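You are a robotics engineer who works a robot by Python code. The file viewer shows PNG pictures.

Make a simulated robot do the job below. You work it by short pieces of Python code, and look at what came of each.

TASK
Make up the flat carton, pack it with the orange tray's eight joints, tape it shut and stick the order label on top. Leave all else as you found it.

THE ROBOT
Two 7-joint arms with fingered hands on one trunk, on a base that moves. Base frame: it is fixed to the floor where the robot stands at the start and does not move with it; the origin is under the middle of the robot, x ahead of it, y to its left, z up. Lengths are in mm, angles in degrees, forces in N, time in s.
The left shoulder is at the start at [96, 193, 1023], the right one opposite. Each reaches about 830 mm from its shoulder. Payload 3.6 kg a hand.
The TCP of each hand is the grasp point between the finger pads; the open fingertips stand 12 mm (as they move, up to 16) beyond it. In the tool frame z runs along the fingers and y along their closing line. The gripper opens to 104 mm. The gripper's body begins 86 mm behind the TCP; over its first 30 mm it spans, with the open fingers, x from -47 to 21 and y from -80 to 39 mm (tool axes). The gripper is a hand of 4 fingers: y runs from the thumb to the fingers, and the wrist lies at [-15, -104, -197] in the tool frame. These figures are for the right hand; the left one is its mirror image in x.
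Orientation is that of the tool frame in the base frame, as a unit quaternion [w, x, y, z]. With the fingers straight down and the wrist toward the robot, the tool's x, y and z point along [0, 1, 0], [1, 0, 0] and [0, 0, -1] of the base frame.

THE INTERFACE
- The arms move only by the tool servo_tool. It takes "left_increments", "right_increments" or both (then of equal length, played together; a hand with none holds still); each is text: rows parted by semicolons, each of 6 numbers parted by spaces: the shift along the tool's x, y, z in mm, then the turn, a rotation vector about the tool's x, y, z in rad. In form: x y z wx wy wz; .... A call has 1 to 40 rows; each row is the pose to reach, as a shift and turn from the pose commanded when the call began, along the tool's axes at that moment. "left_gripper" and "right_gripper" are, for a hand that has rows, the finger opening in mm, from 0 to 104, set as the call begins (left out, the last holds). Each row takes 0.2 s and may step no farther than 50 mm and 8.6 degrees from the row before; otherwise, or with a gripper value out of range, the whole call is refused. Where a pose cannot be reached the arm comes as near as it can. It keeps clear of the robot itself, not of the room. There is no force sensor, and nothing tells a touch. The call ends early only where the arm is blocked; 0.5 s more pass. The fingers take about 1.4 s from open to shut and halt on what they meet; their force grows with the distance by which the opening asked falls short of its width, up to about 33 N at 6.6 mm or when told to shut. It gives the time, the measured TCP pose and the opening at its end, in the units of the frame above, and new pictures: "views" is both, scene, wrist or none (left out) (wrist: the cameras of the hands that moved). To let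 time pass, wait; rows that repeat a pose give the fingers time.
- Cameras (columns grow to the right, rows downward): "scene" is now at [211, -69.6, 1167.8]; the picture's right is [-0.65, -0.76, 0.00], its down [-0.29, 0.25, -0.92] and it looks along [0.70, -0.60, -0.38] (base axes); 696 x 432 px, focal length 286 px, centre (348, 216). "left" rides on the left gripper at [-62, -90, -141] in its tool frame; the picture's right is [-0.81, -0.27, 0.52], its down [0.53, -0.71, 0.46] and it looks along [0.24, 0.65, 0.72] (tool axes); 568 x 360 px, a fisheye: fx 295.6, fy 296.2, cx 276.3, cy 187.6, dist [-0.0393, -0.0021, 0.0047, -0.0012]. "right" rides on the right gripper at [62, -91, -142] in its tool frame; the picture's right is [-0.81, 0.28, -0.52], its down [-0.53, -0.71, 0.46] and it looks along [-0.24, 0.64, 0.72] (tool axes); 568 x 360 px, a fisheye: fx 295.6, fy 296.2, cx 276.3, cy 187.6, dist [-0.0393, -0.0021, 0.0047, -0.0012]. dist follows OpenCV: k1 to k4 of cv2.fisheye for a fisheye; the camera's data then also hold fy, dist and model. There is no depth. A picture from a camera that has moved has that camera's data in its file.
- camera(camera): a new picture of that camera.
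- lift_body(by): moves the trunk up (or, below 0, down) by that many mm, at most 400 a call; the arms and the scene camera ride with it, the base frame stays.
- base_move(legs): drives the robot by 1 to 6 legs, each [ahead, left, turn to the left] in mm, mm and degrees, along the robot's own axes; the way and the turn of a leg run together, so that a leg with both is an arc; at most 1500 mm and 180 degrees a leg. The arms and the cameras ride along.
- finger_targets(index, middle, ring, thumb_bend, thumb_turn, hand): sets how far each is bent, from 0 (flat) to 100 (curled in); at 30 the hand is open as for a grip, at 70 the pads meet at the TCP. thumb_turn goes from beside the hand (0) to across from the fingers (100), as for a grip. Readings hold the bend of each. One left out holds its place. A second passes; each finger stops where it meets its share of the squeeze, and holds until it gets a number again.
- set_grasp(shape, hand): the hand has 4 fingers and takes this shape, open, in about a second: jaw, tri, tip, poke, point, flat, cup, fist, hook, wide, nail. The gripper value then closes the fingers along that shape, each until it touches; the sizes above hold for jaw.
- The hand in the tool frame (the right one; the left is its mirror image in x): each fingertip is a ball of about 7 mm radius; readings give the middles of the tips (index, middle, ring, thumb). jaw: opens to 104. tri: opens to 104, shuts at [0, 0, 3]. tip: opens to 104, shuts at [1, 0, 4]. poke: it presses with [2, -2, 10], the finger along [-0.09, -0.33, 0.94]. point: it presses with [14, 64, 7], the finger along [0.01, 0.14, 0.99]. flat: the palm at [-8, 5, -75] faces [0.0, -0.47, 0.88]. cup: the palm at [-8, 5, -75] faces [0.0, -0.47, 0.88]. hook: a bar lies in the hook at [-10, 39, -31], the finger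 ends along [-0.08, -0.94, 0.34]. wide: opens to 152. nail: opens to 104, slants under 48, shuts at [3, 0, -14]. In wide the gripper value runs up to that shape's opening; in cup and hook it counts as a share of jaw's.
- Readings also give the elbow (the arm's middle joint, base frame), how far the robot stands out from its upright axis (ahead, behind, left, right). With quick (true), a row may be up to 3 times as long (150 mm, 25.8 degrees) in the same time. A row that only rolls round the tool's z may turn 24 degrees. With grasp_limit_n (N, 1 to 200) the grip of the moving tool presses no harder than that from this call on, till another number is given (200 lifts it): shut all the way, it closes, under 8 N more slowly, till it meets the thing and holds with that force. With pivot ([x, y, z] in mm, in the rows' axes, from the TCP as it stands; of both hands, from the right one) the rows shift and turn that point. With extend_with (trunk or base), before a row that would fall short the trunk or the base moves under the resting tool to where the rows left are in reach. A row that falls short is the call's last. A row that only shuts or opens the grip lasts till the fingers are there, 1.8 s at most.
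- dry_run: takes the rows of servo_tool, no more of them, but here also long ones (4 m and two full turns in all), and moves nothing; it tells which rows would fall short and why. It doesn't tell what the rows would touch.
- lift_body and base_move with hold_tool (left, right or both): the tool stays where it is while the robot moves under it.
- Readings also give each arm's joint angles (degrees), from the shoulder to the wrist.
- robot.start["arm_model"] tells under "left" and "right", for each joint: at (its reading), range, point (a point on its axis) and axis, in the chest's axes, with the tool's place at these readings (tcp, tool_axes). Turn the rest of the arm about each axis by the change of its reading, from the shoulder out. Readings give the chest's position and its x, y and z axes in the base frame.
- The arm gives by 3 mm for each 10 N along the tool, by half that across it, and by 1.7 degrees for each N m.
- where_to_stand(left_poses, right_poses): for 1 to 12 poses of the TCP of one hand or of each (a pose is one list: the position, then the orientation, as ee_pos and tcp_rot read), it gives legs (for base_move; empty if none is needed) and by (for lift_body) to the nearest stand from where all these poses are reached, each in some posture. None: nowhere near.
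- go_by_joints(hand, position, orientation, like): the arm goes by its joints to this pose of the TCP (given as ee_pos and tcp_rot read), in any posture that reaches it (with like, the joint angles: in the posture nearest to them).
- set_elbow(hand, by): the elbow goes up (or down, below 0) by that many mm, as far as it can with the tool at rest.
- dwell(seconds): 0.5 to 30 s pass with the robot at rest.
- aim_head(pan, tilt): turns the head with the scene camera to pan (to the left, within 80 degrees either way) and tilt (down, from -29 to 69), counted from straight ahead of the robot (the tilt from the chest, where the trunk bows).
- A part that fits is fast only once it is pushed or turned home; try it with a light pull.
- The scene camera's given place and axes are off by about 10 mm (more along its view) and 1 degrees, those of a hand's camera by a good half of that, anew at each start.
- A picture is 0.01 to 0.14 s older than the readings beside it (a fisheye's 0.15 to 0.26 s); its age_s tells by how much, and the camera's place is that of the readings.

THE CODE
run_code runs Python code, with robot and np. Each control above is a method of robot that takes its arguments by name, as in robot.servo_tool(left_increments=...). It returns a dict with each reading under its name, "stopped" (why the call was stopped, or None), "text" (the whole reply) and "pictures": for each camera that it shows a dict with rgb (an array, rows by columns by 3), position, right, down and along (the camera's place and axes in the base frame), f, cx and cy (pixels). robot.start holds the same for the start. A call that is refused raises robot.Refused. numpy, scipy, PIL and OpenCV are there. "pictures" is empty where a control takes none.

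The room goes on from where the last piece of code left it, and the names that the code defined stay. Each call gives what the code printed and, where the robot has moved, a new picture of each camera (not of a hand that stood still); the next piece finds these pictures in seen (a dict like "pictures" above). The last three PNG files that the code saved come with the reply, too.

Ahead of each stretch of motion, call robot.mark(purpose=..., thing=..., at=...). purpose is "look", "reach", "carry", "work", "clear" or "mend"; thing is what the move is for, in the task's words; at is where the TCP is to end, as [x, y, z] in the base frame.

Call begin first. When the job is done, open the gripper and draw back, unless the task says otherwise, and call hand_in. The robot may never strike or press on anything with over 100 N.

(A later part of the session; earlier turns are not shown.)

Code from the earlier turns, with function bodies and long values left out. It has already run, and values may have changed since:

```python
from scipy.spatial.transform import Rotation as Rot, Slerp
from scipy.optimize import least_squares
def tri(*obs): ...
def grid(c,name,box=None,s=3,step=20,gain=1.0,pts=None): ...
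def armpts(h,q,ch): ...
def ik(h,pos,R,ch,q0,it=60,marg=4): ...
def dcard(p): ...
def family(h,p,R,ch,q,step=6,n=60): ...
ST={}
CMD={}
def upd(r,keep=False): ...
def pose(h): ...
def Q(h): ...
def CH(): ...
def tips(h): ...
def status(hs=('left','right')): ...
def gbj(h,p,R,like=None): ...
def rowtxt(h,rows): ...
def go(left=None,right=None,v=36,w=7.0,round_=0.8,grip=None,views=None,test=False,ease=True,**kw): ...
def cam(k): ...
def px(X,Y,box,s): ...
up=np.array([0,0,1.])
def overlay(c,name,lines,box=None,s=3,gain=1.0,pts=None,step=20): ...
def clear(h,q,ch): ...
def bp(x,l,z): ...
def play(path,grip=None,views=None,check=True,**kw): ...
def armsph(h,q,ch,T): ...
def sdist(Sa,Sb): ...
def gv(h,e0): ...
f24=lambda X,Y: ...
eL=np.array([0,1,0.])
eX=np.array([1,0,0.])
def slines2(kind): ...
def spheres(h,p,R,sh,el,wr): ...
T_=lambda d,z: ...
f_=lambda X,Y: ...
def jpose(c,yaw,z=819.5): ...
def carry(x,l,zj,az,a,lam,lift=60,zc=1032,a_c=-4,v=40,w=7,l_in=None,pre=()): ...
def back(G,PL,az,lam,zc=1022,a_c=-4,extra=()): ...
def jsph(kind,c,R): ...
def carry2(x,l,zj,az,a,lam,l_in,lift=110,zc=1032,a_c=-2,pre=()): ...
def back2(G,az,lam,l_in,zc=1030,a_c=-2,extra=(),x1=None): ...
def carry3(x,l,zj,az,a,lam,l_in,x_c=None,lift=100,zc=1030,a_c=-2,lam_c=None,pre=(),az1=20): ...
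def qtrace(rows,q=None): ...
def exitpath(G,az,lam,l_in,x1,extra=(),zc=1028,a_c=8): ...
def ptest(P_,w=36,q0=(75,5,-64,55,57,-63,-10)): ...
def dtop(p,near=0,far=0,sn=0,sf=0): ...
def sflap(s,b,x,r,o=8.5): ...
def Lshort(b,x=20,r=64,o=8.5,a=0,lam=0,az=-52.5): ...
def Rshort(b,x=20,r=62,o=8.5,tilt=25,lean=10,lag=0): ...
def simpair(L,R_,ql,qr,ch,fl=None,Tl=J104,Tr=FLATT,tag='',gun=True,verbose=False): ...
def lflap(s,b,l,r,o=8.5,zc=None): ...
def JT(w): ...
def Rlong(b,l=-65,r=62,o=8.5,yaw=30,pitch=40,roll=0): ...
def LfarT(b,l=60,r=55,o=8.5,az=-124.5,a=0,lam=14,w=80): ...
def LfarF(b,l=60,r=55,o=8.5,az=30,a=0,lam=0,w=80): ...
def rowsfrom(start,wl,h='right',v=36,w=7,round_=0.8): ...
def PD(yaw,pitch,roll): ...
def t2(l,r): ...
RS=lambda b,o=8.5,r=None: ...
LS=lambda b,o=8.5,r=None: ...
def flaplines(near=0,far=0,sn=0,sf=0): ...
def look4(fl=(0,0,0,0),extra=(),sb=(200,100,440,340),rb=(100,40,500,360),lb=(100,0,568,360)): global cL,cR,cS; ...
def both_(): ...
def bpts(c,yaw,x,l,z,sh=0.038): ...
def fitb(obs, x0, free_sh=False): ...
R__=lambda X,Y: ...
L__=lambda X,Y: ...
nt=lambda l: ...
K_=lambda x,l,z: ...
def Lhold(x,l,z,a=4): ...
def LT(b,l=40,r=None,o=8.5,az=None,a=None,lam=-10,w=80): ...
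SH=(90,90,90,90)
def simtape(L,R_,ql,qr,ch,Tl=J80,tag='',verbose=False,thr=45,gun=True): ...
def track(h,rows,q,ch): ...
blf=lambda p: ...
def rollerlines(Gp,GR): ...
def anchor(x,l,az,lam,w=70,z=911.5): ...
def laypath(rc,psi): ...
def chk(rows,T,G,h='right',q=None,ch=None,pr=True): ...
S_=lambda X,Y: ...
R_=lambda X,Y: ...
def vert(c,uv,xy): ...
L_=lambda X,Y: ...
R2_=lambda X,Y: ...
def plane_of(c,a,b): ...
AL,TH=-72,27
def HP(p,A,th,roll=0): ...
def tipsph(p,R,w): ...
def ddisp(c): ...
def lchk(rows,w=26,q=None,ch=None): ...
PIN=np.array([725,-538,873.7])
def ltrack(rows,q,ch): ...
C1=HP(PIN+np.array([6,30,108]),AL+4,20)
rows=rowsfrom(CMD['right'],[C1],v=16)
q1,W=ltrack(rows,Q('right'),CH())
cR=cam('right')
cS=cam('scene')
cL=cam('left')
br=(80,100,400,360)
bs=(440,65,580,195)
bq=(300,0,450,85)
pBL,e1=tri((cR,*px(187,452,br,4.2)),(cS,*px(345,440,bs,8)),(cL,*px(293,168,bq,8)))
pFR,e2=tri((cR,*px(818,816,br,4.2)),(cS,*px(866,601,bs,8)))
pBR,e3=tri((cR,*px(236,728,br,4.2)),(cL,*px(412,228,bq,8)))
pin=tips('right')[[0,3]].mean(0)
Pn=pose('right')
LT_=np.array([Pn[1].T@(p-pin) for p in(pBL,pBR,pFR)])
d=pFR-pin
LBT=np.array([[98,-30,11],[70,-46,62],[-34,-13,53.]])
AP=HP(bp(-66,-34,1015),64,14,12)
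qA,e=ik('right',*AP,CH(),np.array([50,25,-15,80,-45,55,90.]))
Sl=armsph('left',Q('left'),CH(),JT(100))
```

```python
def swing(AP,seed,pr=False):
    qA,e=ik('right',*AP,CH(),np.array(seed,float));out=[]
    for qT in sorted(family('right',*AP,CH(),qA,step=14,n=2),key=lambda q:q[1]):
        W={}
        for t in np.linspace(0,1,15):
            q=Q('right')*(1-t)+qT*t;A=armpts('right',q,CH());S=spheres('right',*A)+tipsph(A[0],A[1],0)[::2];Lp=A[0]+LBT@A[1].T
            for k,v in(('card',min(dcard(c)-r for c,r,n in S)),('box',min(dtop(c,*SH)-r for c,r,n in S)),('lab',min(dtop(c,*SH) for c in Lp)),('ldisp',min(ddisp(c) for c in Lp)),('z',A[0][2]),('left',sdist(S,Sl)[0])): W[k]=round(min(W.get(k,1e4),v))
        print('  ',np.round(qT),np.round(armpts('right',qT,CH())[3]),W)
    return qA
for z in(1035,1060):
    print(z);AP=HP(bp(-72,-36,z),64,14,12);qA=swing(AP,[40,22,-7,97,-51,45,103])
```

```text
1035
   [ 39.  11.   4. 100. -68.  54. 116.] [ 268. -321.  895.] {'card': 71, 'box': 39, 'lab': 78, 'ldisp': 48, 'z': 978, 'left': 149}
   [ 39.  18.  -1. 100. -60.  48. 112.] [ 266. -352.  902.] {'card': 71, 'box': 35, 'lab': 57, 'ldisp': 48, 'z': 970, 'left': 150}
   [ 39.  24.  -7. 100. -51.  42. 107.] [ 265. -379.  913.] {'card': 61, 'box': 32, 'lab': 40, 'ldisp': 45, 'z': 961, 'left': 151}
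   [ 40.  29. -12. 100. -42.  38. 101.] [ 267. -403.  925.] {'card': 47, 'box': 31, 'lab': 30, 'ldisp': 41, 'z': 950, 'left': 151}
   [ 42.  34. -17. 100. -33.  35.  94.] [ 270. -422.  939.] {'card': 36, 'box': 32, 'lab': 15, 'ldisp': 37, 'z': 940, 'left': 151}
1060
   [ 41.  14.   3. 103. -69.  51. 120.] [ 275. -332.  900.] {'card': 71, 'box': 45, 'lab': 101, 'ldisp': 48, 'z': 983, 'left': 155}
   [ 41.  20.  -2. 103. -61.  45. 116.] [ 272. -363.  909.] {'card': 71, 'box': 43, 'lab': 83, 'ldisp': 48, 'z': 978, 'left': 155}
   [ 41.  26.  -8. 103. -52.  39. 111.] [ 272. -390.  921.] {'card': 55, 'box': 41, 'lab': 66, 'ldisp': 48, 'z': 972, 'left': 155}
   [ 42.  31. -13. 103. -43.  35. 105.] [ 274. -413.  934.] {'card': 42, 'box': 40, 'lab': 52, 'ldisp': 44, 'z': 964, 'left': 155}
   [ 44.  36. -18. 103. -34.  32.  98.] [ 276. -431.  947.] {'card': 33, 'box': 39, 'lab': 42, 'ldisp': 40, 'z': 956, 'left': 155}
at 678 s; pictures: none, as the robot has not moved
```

```python
AP=HP(bp(-72,-36,1045),64,14,12);qA,e=ik('right',*AP,CH(),np.array([40,19,-1,101,-60,47,113.]))
gbj('right',*AP,like=qA);status(('right',));print(ST['right_fingertips'])
cR=cam('right');grid(cR,'r.png',(60,100,400,360),4,gain=1.1,pts=list(tips('right')[[0,3]]))
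cS=cam('scene');grid(cS,'s.png',(240,60,460,320),4.5,pts=list(tips('right')[[0,3]]))
cL=cam('left');grid(cL,'l.png',None,2.4,gain=1.2)
```

```text
Traceback (most recent call last):
  File "code443", line 2, in <module>
    gbj('right',*AP,like=qA);status(('right',));print(ST['right_fingertips'])
    ~~~^^^^^^^^^^^^^^^^^^^^^
  File "code16", line 21, in gbj
    r=upd(robot.go_by_joints(**kw),keep=True);CMD[h]=(np.array(p,float),R) if not r.get('stopped') else pose(h);return r
          ~~~~~~~~~~~~~~~~~~^^^^^^
Refused: it found no way there; nothing moved
at 681 s; pictures: scene
```

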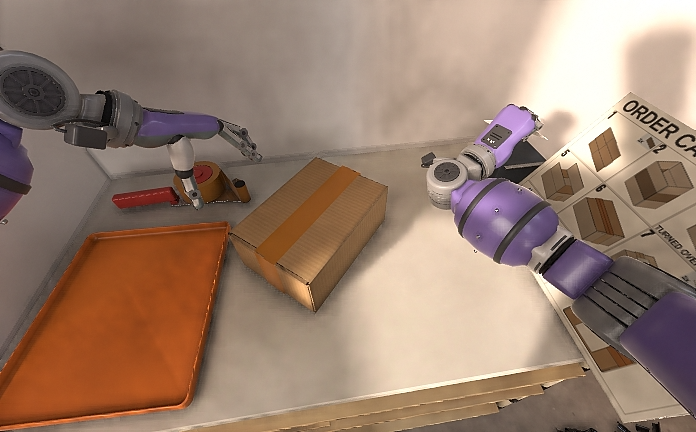

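```python
def blendrows(h,q0,q1,ch,n,endpose=None,lift=0):
    P0_=armpts(h,q0,ch);d0=CMD[h][0]-P0_[0];r0=Rot.from_matrix(CMD[h][1]@P0_[1].T).as_rotvec();rows=[]
    a=2.5;T=n-a;t=np.arange(1,n+1.);u=np.where(t<a,t*t/(2*a),np.where(t>T,T-(n-t)**2/(2*a),t-a/2))/T
    for s in u:
        A=armpts(h,q0*(1-s)+q1*s,ch);rows.append((A[0]+d0*(1-s)+up*lift*np.sin(np.pi*s),Rot.from_rotvec(r0*(1-s)).as_matrix()@A[1]))
    if endpose is not None: rows[-1]=endpose
    return rows
for seed in([40,19,-1,101,-60,47,113.],[40,12,4,101,-68,54,117.]):
    qA,e=ik('right',*AP,CH(),np.array(seed));rows=blendrows('right',Q('right'),qA,CH(),25,AP,lift=10)
    q,W=ltrack(rows,Q('right'),CH());print(np.round(q),np.round(armpts('right',q,CH())[3]),W,'label',round(min(min(dtop(c,*SH) for c in P_[0]+LBT@P_[1].T) for P_ in rows)))
    print(max(np.linalg.norm(a[0]-b[0]) for a,b in zip(rows,rows[1:])),max(np.degrees(Rot.from_matrix(a[1]@b[1].T).magnitude()) for a,b in zip(rows,rows[1:])))
    print(robot.dry_run(right_increments=rowtxt('right',rows))['text'][:500])
q=lchk(rows,0)
```

```text
[ 102.   63. -107.  114.  -93.  -45.  171.] [ 332. -523. 1136.] {'m': (-54, 24), 'card': (30, 20), 'box': (42, 6), 'tab': (98, 0), 'q6': (22, 17)} label 76
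23.42387571423163 6.400807285531425
every row is in reach
right fingertips at the last pose, as now bent (base frame): [[647.0, -142.0, 1050.0], [627.0, -202.0, 1055.0], [637.0, -217.0, 1053.0], [645.0, -146.0, 1041.0]]
[ 102.   63. -108.  114.  -93.  -45.  171.] [ 332. -523. 1137.] {'m': (-54, 24), 'card': (31, 20), 'box': (45, 5), 'tab': (99, 0), 'q6': (25, 17)} label 94
25.672307790303343 6.7121731878652895
every row is in reach
right fingertips at the last pose, as now bent (base frame): [[647.0, -142.0, 1050.0], [627.0, -202.0, 1055.0], [637.0, -217.0, 1053.0], [645.0, -146.0, 1041.0]]
0 [ 733. -502.  983.] [ 66.  32. -45.  73. -59. -92.  92.] 23 0 card (75, 'fing') disp (93, 'fing') box (70, 'fore') tab (99, 'fore')
1 [ 745. -492.  982.] [ 66.  32. -46.  74. -58. -89.  93.] 26 0 card (79, 'fore') disp (92, 'fing') box (70, 'fore') tab (100, 'fore')
2 [ 763. -475.  982.] [ 66.  33. -46.  76. -56. -85.  95.] 30 0 card (78, 'fore') disp (96, 'fing') box (62, 'cam') tab (103, 'fore')
3 [ 780. -455.  982.] [ 66.  33. -47.  77. -55. -80.  97.] 35 0 card (77, 'fore') disp (103, 'fing') box (52, 'cam') tab (107, 'fore')
4 [ 795. -435.  983.] [ 67.  34. -48.  79. -54. -75.  99.] 40 0 card (76, 'fore') disp (115, 'fing') box (47, 'cam') tab (110, 'fore')
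5 [ 807. -413.  986.] [ 67.  34. -48.  80. -53. -70. 102.] 45 0 card (75, 'fore') disp (131, 'fing') box (45, 'cam') tab (113, 'fore')
6 [ 816. -391.  989.] [ 67.  35. -49.  81. -52. -65. 104.] 50 0 card (73, 'fore') disp (149, 'fing') box (46, 'cam') tab (116, 'fore')
7 [ 823. -369.  994.] [ 67.  36. -49.  83. -52. -60. 107.] 55 0 card (71, 'fore') disp (169, 'fing') box (51, 'cam') tab (120, 'fore')
8 [ 828. -346.  999.] [ 67.  36. -50.  84. -52. -56. 110.] 59 0 card (69, 'fore') disp (185, 'fing') box (57, 'cam') tab (123, 'fore')
9 [ 830. -325. 1005.] [ 68.  37. -51.  85. -53. -51. 113.] 59 0 card (67, 'fore') disp (197, 'palm') box (64, 'cam') tab (125, 'fore')
10 [ 829. -303. 1011.] [ 68.  38. -51.  87. -54. -47. 117.] 55 0 card (64, 'fore') disp (207, 'palm') box (70, 'cam') tab (128, 'fore')
11 [ 826. -283. 1018.] [ 68.  39. -51.  88. -57. -42. 121.] 51 0 card (62, 'fore') disp (217, 'palm') box (76, 'cam') tab (130, 'fore')
12 [ 820. -264. 1025.] [ 67.  40. -51.  89. -60. -38. 126.] 46 0 card (59, 'fore') disp (225, 'wrist') box (82, 'cam') tab (132, 'fore')
13 [ 812. -246. 1031.] [ 67.  41. -51.  90. -64. -34. 132.] 40 0 card (56, 'fore') disp (229, 'wrist') box (88, 'cam') tab (134, 'fore')
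14 [ 802. -229. 1037.] [ 67.  42. -51.  92. -70. -30. 139.] 33 0 card (52, 'fore') disp (234, 'wrist') box (93, 'wrist') tab (135, 'fore')
15 [ 790. -214. 1043.] [ 66.  43. -51.  93. -77. -27. 148.] 24 0 card (49, 'fore') disp (238, 'fore') box (96, 'wrist') tab (136, 'fore')
16 [ 776. -200. 1048.] [ 66.  44. -51.  94. -86. -25. 159.] 13 0 card (45, 'fore') disp (238, 'fore') box (100, 'wrist') tab (137, 'fore')
17 [ 760. -188. 1051.] [ 67.  46. -54.  95. -96. -25. 170.] 2 0 card (42, 'fore') disp (238, 'fore') box (104, 'palm') tab (140, 'fore')
18 [ 742. -177. 1054.] [ 77.  52. -70.  98. -90. -33. 171.] 1 7 card (45, 'fore') disp (248, 'fore') box (109, 'palm') tab (153, 'fore')
19 [ 724. -168. 1055.] [ 79.  54. -74. 102. -90. -34. 171.] 1 16 card (42, 'fore') disp (260, 'fore') box (114, 'palm') tab (157, 'fore')
20 [ 704. -160. 1055.] [ 74.  56. -68. 106. -93. -31. 171.] 1 32 card (31, 'fore') disp (264, 'fore') box (121, 'fing') tab (158, 'fore')
21 [ 683. -154. 1053.] [ 95.  60. -97. 109. -87. -42. 171.] 1 39 card (50, 'fore') disp (275, 'fore') box (119, 'fing') tab (160, 'fore')
22 [ 663. -150. 1050.] [ 87.  61. -88. 112. -93. -38. 171.] 1 46 card (37, 'fore') disp (285, 'fore') box (117, 'fing') tab (159, 'fore')
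23 [ 650. -147. 1047.] [ 111.   60. -118.  114.  -88.  -50.  171.] 1 48 card (70, 'fore') disp (288, 'fore') box (115, 'fing') tab (159, 'fore')
24 [ 645. -147. 1046.] [ 102.   63. -108.  114.  -93.  -45.  171.] 1 54 card (52, 'fore') disp (286, 'fore') box (114, 'fing') tab (160, 'fore')
at 683 s; pictures: scene
```

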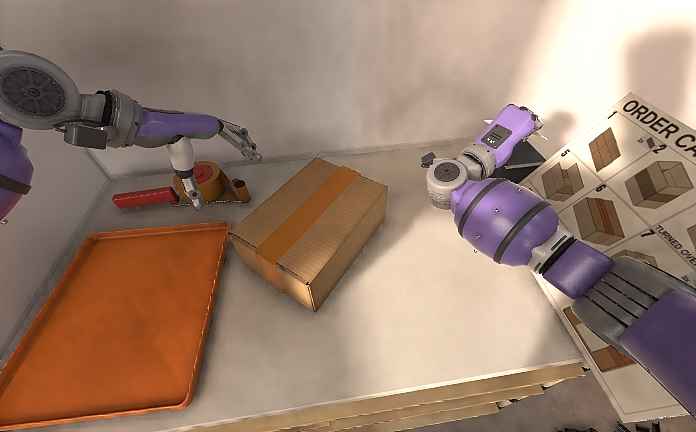

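```python
AP=HP(bp(-72,-36,1030),64,16,10)
qA,e=ik('right',*AP,CH(),np.array([40,19,-1,101,-60,47,113.]))
FT=sorted(family('right',*AP,CH(),qA,step=12,n=4),key=lambda q:q[1]);el0=armpts('right',Q('right'),CH())[3]
for q0 in sorted(family('right',*CMD['right'],CH(),Q('right'),step=14,n=7),key=lambda q:q[1]):
    el=armpts('right',q0,CH())[3]
    if el[1]<el0[1]-1: continue
    print('start',np.round(q0),np.round(el),'dz',round(el[2]-el0[2]))
    for qT in FT[1::2]:
        rows=blendrows('right',q0,qT,CH(),24,AP,lift=8);q,W=ltrack(rows,q0,CH())
        if W['m'][0]>10: print('     ',np.round(qT),'->',np.round(q),np.round(armpts('right',q,CH())[3]),W,'label',round(min(min(dtop(c,*SH) for c in P_[0]+LBT@P_[1].T) for P_ in rows)))
```

```text
start [  56.   -3.   14.   73. -113.  -54.   89.] [ 350. -248.  927.] dz -59
      [ 41.   2.  14. 100. -79.  66. 119.] -> [ 41.  28. -11. 100. -46.  40. 102.] [ 269. -400.  925.] {'m': (20, 0), 'card': (48, 23), 'box': (56, 7), 'tab': (63, 9), 'q6': (0, 13)} label 75
      [ 40.  13.   3. 100. -67.  54. 114.] -> [ 41.  27. -10. 100. -48.  41. 103.] [ 269. -396.  922.] {'m': (20, 0), 'card': (51, 23), 'box': (62, 7), 'tab': (63, 7), 'q6': (0, 13)} label 72
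      [ 40.  24.  -7. 100. -53.  44. 107.] -> [ 41.  29. -12. 100. -45.  40. 101.] [ 269. -405.  927.] {'m': (20, 0), 'card': (46, 23), 'box': (69, 7), 'tab': (63, 9), 'q6': (1, 13)} label 71
      [ 42.  33. -16. 100. -38.  37.  96.] -> [ 42.  33. -17. 100. -37.  37.  96.] [ 272. -422.  939.] {'m': (20, 0), 'card': (37, 23), 'box': (72, 0), 'tab': (64, 9), 'q6': (1, 14)} label 70
start [  55.    2.    6.   73. -104.  -60.   87.] [ 346. -273.  925.] dz -62
      [ 41.   2.  14. 100. -79.  66. 119.] -> [ 40.  23.  -6. 100. -55.  45. 108.] [ 268. -375.  912.] {'m': (26, 1), 'card': (64, 23), 'box': (54, 7), 'tab': (66, 7), 'q6': (2, 13)} label 75
      [ 40.  13.   3. 100. -67.  54. 114.] -> [ 40.  24.  -7. 100. -54.  44. 107.] [ 268. -380.  914.] {'m': (26, 0), 'card': (61, 23), 'box': (57, 7), 'tab': (66, 6), 'q6': (0, 13)} label 70
      [ 40.  24.  -7. 100. -53.  44. 107.] -> [ 41.  28. -11. 100. -48.  41. 103.] [ 269. -397.  923.] {'m': (26, 0), 'card': (50, 23), 'box': (63, 8), 'tab': (66, 4), 'q6': (2, 13)} label 65
      [ 42.  33. -16. 100. -38.  37.  96.] -> [ 42.  33. -16. 100. -38.  37.  97.] [ 271. -419.  937.] {'m': (26, 0), 'card': (38, 23), 'box': (67, 8), 'tab': (67, 7), 'q6': (0, 14)} label 60
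start [ 55.   8.  -2.  73. -96. -66.  86.] [ 344. -299.  927.] dz -60
      [ 40.  13.   3. 100. -67.  54. 114.] -> [ 40.  19.  -2. 100. -60.  49. 111.] [ 268. -358.  905.] {'m': (31, 0), 'card': (73, 0), 'box': (54, 7), 'tab': (70, 1), 'q6': (2, 13)} label 70
      [ 40.  24.  -7. 100. -53.  44. 107.] -> [ 40.  25.  -8. 100. -52.  43. 106.] [ 268. -384.  916.] {'m': (31, 0), 'card': (58, 23), 'box': (57, 7), 'tab': (70, 1), 'q6': (1, 14)} label 60
      [ 42.  33. -16. 100. -38.  37.  96.] -> [ 42.  31. -14. 100. -42.  38.  99.] [ 270. -412.  932.] {'m': (31, 0), 'card': (42, 23), 'box': (60, 8), 'tab': (71, 4), 'q6': (2, 14)} label 51
start [ 55.  13. -10.  73. -88. -72.  85.] [ 344. -324.  932.] dz -54
      [ 40.  24.  -7. 100. -53.  44. 107.] -> [ 40.  21.  -4. 100. -57.  47. 109.] [ 268. -368.  909.] {'m': (37, 0), 'card': (64, 13), 'box': (52, 7), 'tab': (76, 0), 'q6': (1, 14)} label 56
      [ 42.  33. -16. 100. -38.  37.  96.] -> [ 41.  29. -12. 100. -45.  40. 102.] [ 269. -403.  926.] {'m': (37, 0), 'card': (47, 22), 'box': (54, 7), 'tab': (76, 0), 'q6': (1, 15)} label 43
start [ 57.  19. -18.  73. -81. -78.  86.] [ 346. -349.  942.] dz -45
      [ 40.  24.  -7. 100. -53.  44. 107.] -> [ 40.  20.  -3. 100. -59.  48. 110.] [ 268. -361.  907.] {'m': (38, 0), 'card': (52, 13), 'box': (48, 7), 'tab': (76, 18), 'q6': (9, 15)} label 53
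      [ 42.  33. -16. 100. -38.  37.  96.] -> [ 40.  26.  -9. 100. -50.  42. 105.] [ 268. -391.  920.] {'m': (38, 0), 'card': (49, 14), 'box': (49, 7), 'tab': (82, 0), 'q6': (1, 15)} label 37
start [ 59.  24. -27.  73. -73. -83.  87.] [ 350. -371.  954.] dz -32
      [ 42.  33. -16. 100. -38.  37.  96.] -> [ 40.  23.  -6. 100. -55.  45. 108.] [ 268. -377.  913.] {'m': (33, 0), 'card': (42, 14), 'box': (45, 7), 'tab': (84, 21), 'q6': (5, 15)} label 32
start [ 62.  28. -36.  73. -66. -89.  89.] [ 356. -390.  969.] dz -17
      [ 42.  33. -16. 100. -38.  37.  96.] -> [ 40.  21.  -4. 100. -57.  47. 109.] [ 268. -368.  909.] {'m': (27, 0), 'card': (39, 15), 'box': (40, 7), 'tab': (81, 19), 'q6': (7, 16)} label 24
start [ 66.  33. -45.  74. -59. -93.  91.] [ 362. -408.  987.] dz 0
at 683 s; pictures: none, as the robot has not moved
```

```python
upd(robot.set_elbow(hand='right',by=-52),keep=True);print(ST['right_elbow'],np.round(Q('right')),gv('right',np.zeros(3)))
best=None
for qT in sorted(family('right',*AP,CH(),qA,step=7,n=7),key=lambda q:q[1]):
    rows=blendrows('right',Q('right'),qT,CH(),24,AP,lift=10);q,W=ltrack(rows,Q('right'),CH());lab=min(min(dtop(c,*SH) for c in P_[0]+LBT@P_[1].T) for P_ in rows)
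    print(np.round(qT),'->',np.round(q),W,round(lab))
```

```text
[347.0, -343.7, 937.2] [ 56.  18. -16.  74. -82. -76.  85.] ('give x,l,z', array([-0.3, -0.6, -0.5]), 'rot', array([0.3, 0. , 0.2]))
[ 43.  -5.  20.  99. -85.  73. 120.] -> [ 122.   56. -135.  112.  -88.  -58.  171.] {'m': (-56, 22), 'card': (38, 16), 'box': (56, 5), 'tab': (81, 0), 'q6': (16, 14)} 75
[ 42.  -1.  17.  99. -82.  70. 119.] -> [ 108.   61. -116.  112.  -95.  -48.  171.] {'m': (-57, 23), 'card': (37, 16), 'box': (54, 6), 'tab': (81, 0), 'q6': (16, 14)} 75
[ 41.   2.  14.  99. -79.  66. 118.] -> [ 111.   62. -120.  112.  -94.  -49.  171.] {'m': (-62, 23), 'card': (37, 16), 'box': (52, 6), 'tab': (81, 0), 'q6': (15, 14)} 75
[ 41.   6.  10.  99. -76.  62. 117.] -> [ 107.   61. -115.  112.  -95.  -48.  171.] {'m': (-56, 22), 'card': (36, 16), 'box': (51, 6), 'tab': (81, 0), 'q6': (14, 14)} 75
[ 40.   9.   7.  99. -72.  59. 116.] -> [ 107.   61. -116.  112.  -95.  -48.  171.] {'m': (-57, 22), 'card': (36, 16), 'box': (50, 6), 'tab': (81, 0), 'q6': (14, 14)} 75
[ 40.  12.   4.  99. -68.  55. 115.] -> [ 108.   61. -117.  112.  -94.  -49.  171.] {'m': (-59, 22), 'card': (35, 16), 'box': (50, 6), 'tab': (81, 0), 'q6': (12, 14)} 72
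[ 40.  16.   1.  99. -65.  52. 113.] -> [ 112.   62. -120.  112.  -94.  -49.  171.] {'m': (-63, 23), 'card': (34, 16), 'box': (50, 7), 'tab': (81, 0), 'q6': (11, 14)} 67
[ 40.  19.  -2. 100. -61.  49. 111.] -> [ 110.   62. -119.  112.  -94.  -49.  171.] {'m': (-61, 23), 'card': (34, 16), 'box': (50, 7), 'tab': (81, 0), 'q6': (9, 14)} 63
[ 40.  22.  -5.  99. -56.  46. 109.] -> [ 110.   61. -118.  112.  -94.  -49.  171.] {'m': (-60, 23), 'card': (33, 16), 'box': (50, 7), 'tab': (81, 0), 'q6': (7, 14)} 59
[ 40.  25.  -8.  99. -52.  43. 106.] -> [ 40.  20.  -3.  99. -59.  48. 110.] {'m': (40, 0), 'card': (54, 13), 'box': (50, 7), 'tab': (77, 18), 'q6': (7, 14)} 55
[ 41.  28. -10.  99. -48.  41. 103.] -> [ 40.  22.  -5.  99. -56.  46. 109.] {'m': (40, 0), 'card': (53, 13), 'box': (51, 7), 'tab': (80, 17), 'q6': (4, 15)} 50
[ 41.  30. -13.  99. -43.  39. 100.] -> [ 40.  24.  -7.  99. -53.  44. 107.] {'m': (40, 0), 'card': (53, 13), 'box': (51, 7), 'tab': (81, 0), 'q6': (1, 15)} 46
[ 42.  33. -16.  99. -38.  37.  97.] -> [ 40.  27.  -9.  99. -49.  42. 104.] {'m': (40, 0), 'card': (51, 14), 'box': (51, 7), 'tab': (81, 0), 'q6': (0, 15)} 41
[ 43.  35. -18.  99. -34.  36.  93.] -> [ 41.  29. -12.  99. -45.  40. 102.] {'m': (40, 0), 'card': (47, 23), 'box': (51, 7), 'tab': (81, 0), 'q6': (1, 15)} 37
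[ 44.  37. -21.  99. -29.  35.  90.] -> [ 41.  31. -14.  99. -42.  38.  99.] {'m': (40, 0), 'card': (42, 23), 'box': (51, 7), 'tab': (81, 0), 'q6': (2, 15)} 32
at 687 s; pictures: scene
```

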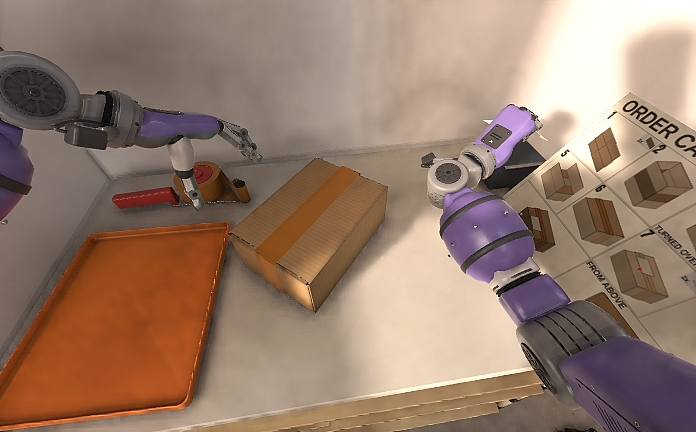

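```python
qT,e=ik('right',*AP,CH(),np.array([42,33,-16,99,-38,37,97.]));rows=blendrows('right',Q('right'),qT,CH(),24,AP,lift=14);q,W=ltrack(rows,Q('right'),CH());print(np.round(q),W)
robot.mark(purpose='carry',thing='order label',at=[float(x) for x in bp(-74,-46,927)])
play({'right':rows});status(('right',));print(ST['right_fingertips'])
cR=cam('right');grid(cR,'r.png',(60,100,400,360),4,gain=1.1,pts=list(tips('right')[[0,3]]))
cS=cam('scene');grid(cS,'s.png',(240,60,460,320),4.5,pts=list(tips('right')[[0,3]]))
cL=cam('left');grid(cL,'l.png',None,2.4,gain=1.2)
```

```text
[ 41.  28. -11.  99. -47.  41. 103.] {'m': (40, 0), 'card': (49, 23), 'box': (53, 7), 'tab': (81, 0), 'q6': (1, 15)}
right tcp [ 644.1 -145.8 1030.9] err [-1.1  0.9 -0.1] rot [ 0.2  0.  -0. ] q [ 41.  29. -12. 100. -45.  40. 101.] el [268.4, -404.3, 924.4] w 0.0 {'card': (46, 'fore')}
t 692.9 base [105.5, -65.5, 0.1] chest [155.9, -64.2, 1195.5]
[[1.6, 4.4, 4.2], [-9.1, -3.0, -58.2], [-24.8, -3.9, -66.0], [1.2, -4.6, 1.8]]
at 695 s; pictures: scene, right, r.png, s.png, l.png
```

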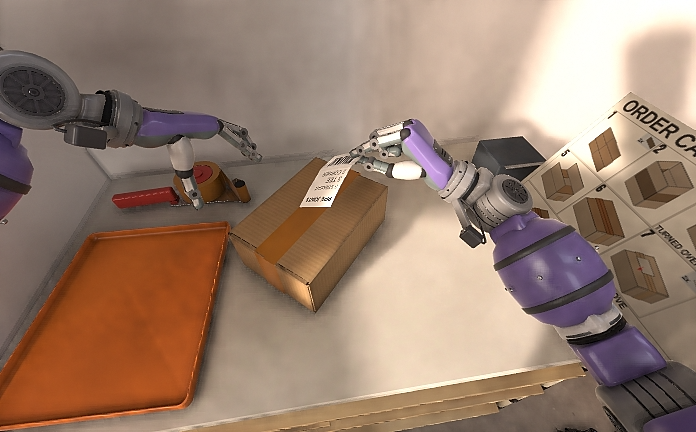

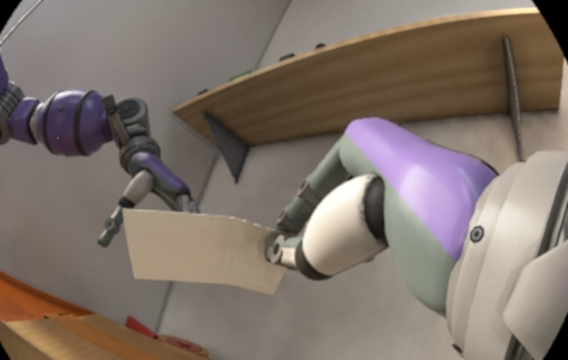

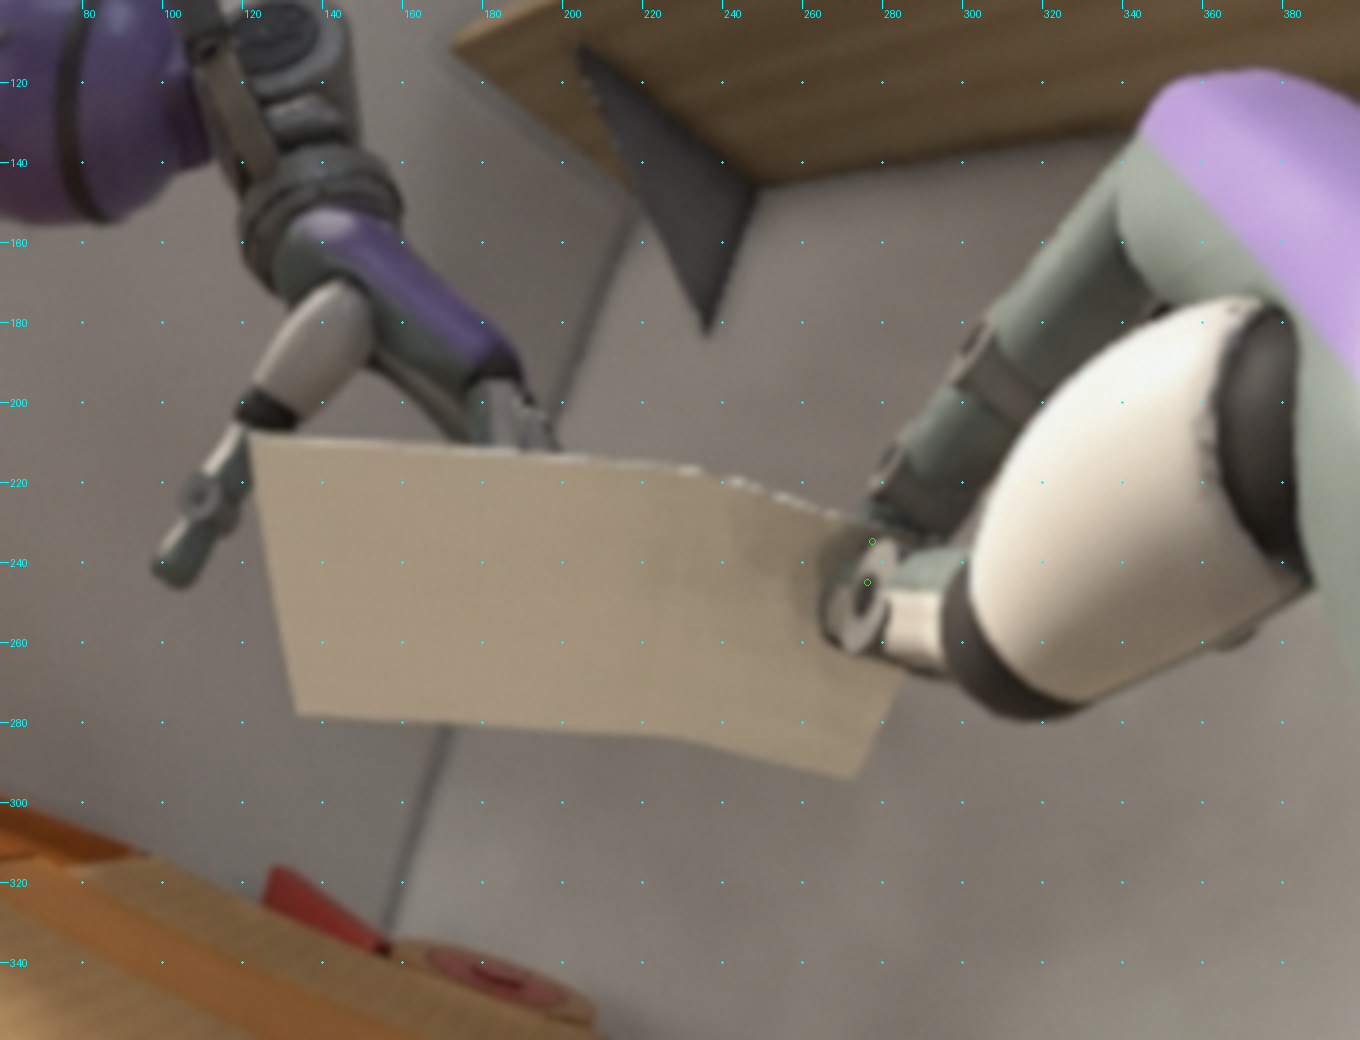

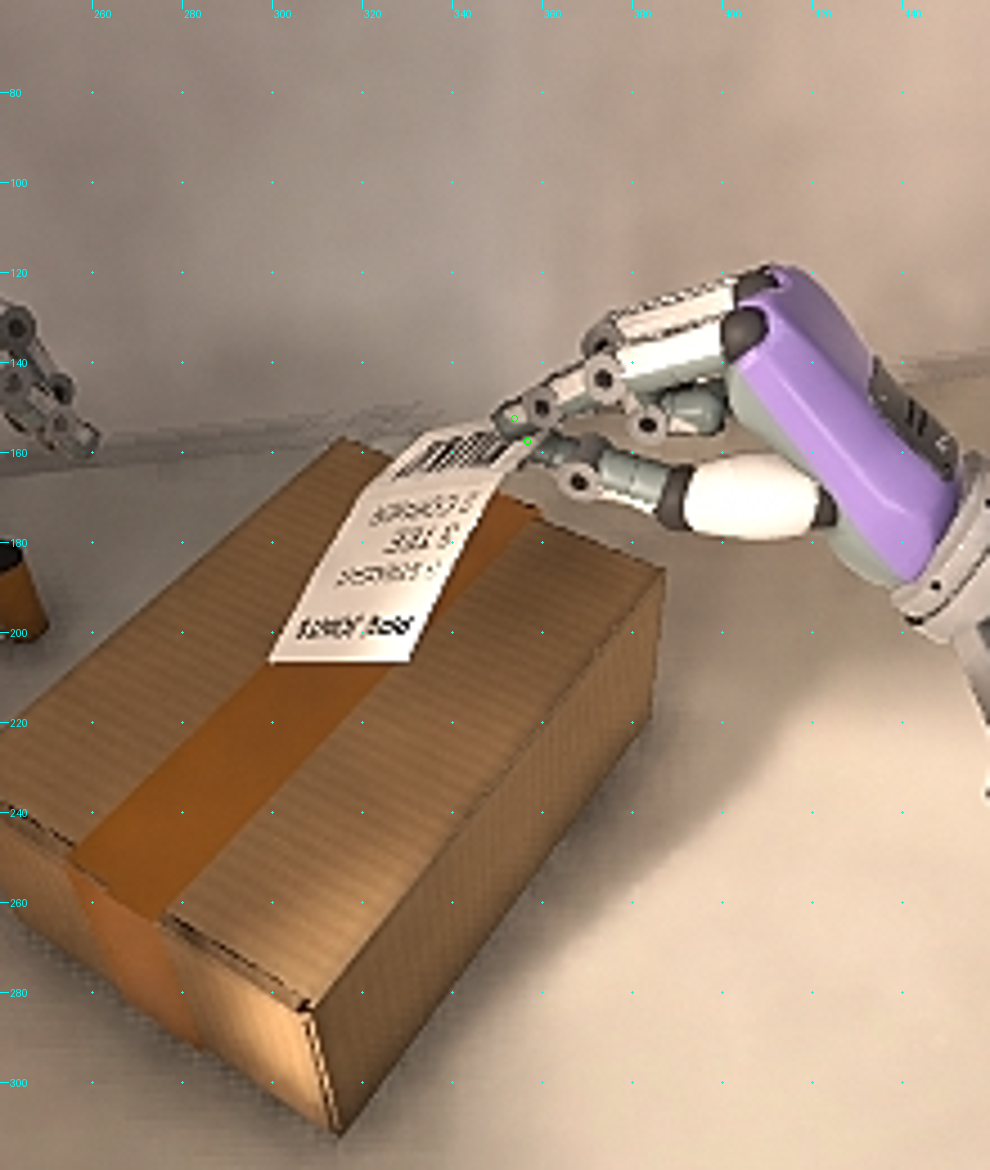

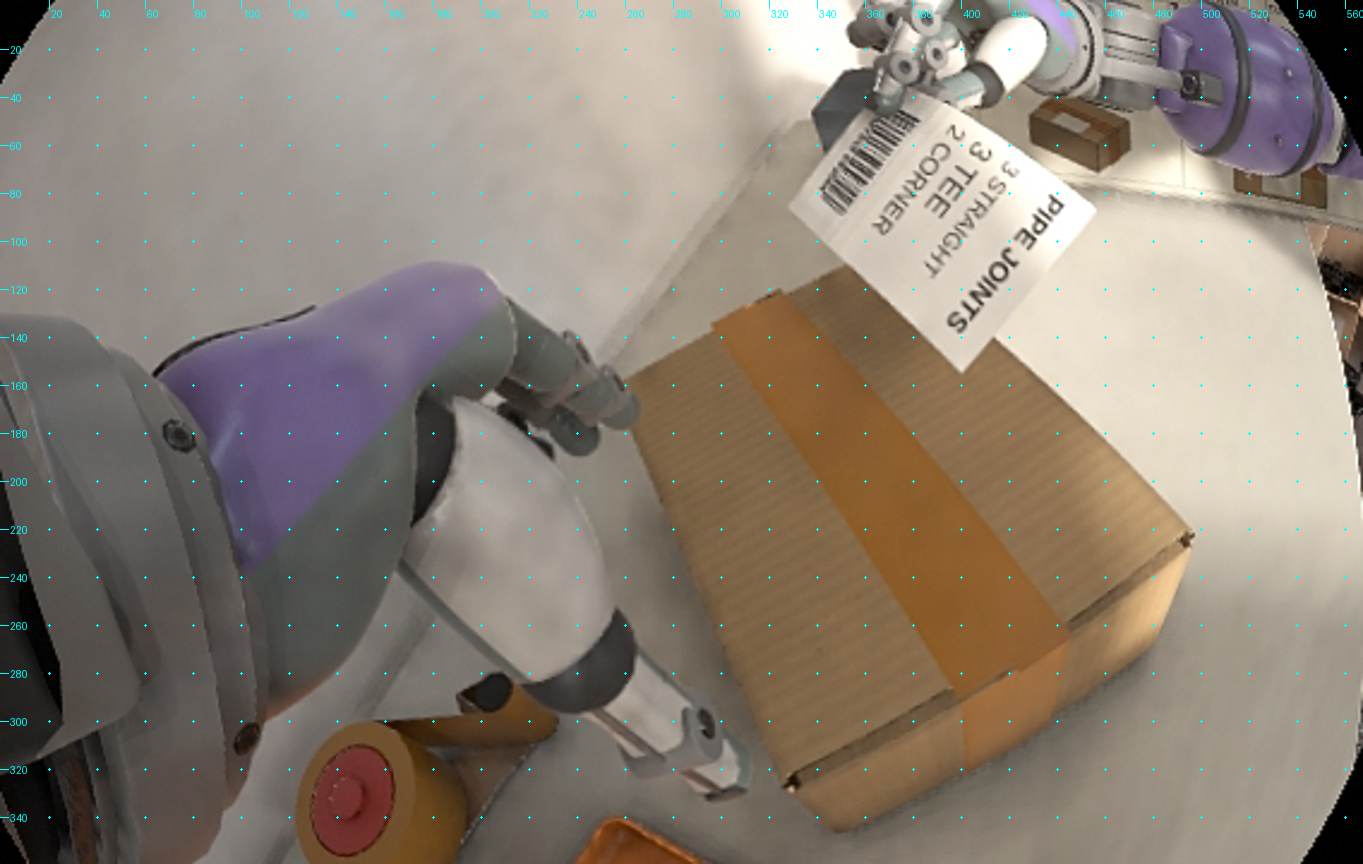

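```python
br=(60,100,400,360);bs=(240,60,460,320)
O={'BL':((1097,210),(408,661),(250,434)),'BR':((962,372),(269,662),(297,713)),'FR':((789,207),(418,432),(853,779))}
Cn={}
for k,(l,s,r) in O.items():
    Cn[k],e=tri((cL,*f24(*l)),(cS,*px(*s,bs,4.5)),(cR,*px(*r,br,4)));print(k,blf(Cn[k]),e)
pin=tips('right')[[0,3]].mean(0);print('pin',blf(pin))
print([round(np.linalg.norm(a-b)) for a,b in((pin,Cn['BL']),(pin,Cn['FR']),(pin,Cn['BR']),(Cn['BL'],Cn['BR']),(Cn['FR'],Cn['BR']))])
Pn=pose('right');LBT=np.array([Pn[1].T@(Cn[k]-Pn[0]) for k in('BL','BR','FR')]);pinT=Pn[1].T@(pin-Pn[0]);print(np.round(LBT),pinT)
u=Cn['BR']-Cn['FR'];v=Cn['BR']-Cn['BL'];n=np.cross(v,u);n/=np.linalg.norm(n);print('normal x,l,z',np.round([n@eX,n@eL,n[2]],2),'tool',np.round(Pn[1].T@n,2))
print('long',np.round([u@eX,u@eL,u[2]]),'short',np.round([v@eX,v@eL,v[2]]))
```

```text
BL [ -92.8   63.2 1013.1] [0.7, 0.2, 0.8]
BR [-28.1  59.1 973.4] [1.4, 0.5, 1.5]
FR [-18.7 -50.3 998. ] [1.9, 2.0, 1.6]
pin [ -73.2  -34.  1030.2]
[101, 65, 118, 76, 112]
[[ 96. -31.  17.]
 [ 70. -48.  86.]
 [-33. -12.  57.]] [ 1.4 -0.1  3. ]
normal x,l,z [0.5 0.2 0.8] tool [0.2 0.9 0.3]
long [ -9. 109. -25.] short [ 65.  -4. -40.]
at 695 s; pictures: none, as the robot has not moved
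```

```python
def lay(th,xe=-7,zf=904.5,dz=5):
    def f(x):
        R=HP((0,0,0),x[0],th,x[1])[1];u=R@(LBT[1]-LBT[2]);return [u@eX,u[2]+dz]
    s=least_squares(f,[60,18]);R=HP((0,0,0),s.x[0],th,s.x[1])[1];m=R@(LBT[1]+LBT[2])/2
    p=bp(xe,0,0)-m;p[2]=zf-(R@LBT[2])[2];return (p,R),s.x
for th in(8,11,14,17):
    PL,x=lay(th);print(th,np.round(x,1),'pin',blf(PL[0]+PL[1]@pinT),[blf(PL[0]+PL[1]@c).tolist() for c in LBT])
    rows=rowsfrom(CMD['right'],[(PL[0]+up*30,PL[1]),PL],v=[24,8]);q,W=ltrack(rows,Q('right'),CH());print('   ',np.round(q),W,min((round(dtop(c,*SH)-r),n) for c,r,n in tipsph(*PL,0)))
```

```text
8 [61.7 18.8] pin [-63.2 -41.5 934.5] [[-74.8, 58.4, 933.8], [-7.0, 56.2, 899.5], [-7.0, -56.2, 904.5]]
    [ 36.  14.  -7.  81. -38.  52.  86.] {'m': (37, 8), 'card': (49, 0), 'box': (31, 8), 'tab': (5, 8), 'q6': (40, 0)} (0, 'fing')
11 [61.7 19.6] pin [-61.5 -41.4 937.5] [[-72.9, 58.6, 937.5], [-7.0, 56.2, 899.5], [-7.0, -56.2, 904.5]]
    [ 36.  17.  -8.  84. -40.  47.  89.] {'m': (40, 8), 'card': (48, 0), 'box': (32, 8), 'tab': (15, 8), 'q6': (40, 0)} (5, 'fing')
14 [61.7 20.4] pin [-59.6 -41.3 940.4] [[-70.7, 58.7, 941.0], [-7.0, 56.2, 899.5], [-7.0, -56.2, 904.5]]
    [ 36.  19. -10.  88. -42.  43.  93.] {'m': (42, 7), 'card': (48, 0), 'box': (34, 8), 'tab': (26, 8), 'q6': (38, 2)} (9, 'fing')
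17 [61.8 21.3] pin [-57.5 -41.1 943.2] [[-68.4, 58.9, 944.4], [-7.0, 56.2, 899.5], [-7.0, -56.2, 904.5]]
    [ 36.  22. -12.  91. -45.  38.  97.] {'m': (45, 8), 'card': (47, 0), 'box': (36, 8), 'tab': (37, 8), 'q6': (34, 3)} (14, 'fing')
at 695 s; pictures: none, as the robot has not moved
```

```python
PL,x=lay(13,dz=4)
robot.mark(purpose='carry',thing='order label',at=[float(v) for v in PL[0]])
go(right=[(PL[0]+up*28,PL[1]),(PL[0]+up*1,PL[1])],v=[22,8],round_=0.4);print(gv('right',np.zeros(3)),ST['right_fingertips'],[blf(t).tolist() for t in tips('right')[[0,3]]])
TL=[bp(-7,-57,905),bp(-7,57,905),bp(-83,57,905),bp(-83,-57,905)];TLl=[(TL[i],TL[(i+1)%4]) for i in range(4)]
cR=cam('right');overlay(cR,'r.png',TLl,(60,100,400,360),4,gain=1.2)
cS=cam('scene');overlay(cS,'s.png',TLl,(260,130,440,320),6)
cL=cam('left');overlay(cL,'l.png',TLl,(280,60,520,280),5,gain=1.1)
```

```text
('give x,l,z', array([-0. , -1.5, -0.6]), 'rot', array([-0.2,  0.3,  0. ])) [[1.6, 4.4, 4.2], [-9.1, -3.0, -58.2], [-24.8, -3.9, -66.0], [1.2, -4.6, 1.8]] [[-57.7, -44.0, 944.0], [-62.6, -42.4, 936.2]]
at 701 s; pictures: scene, right, r.png, s.png, l.png
```

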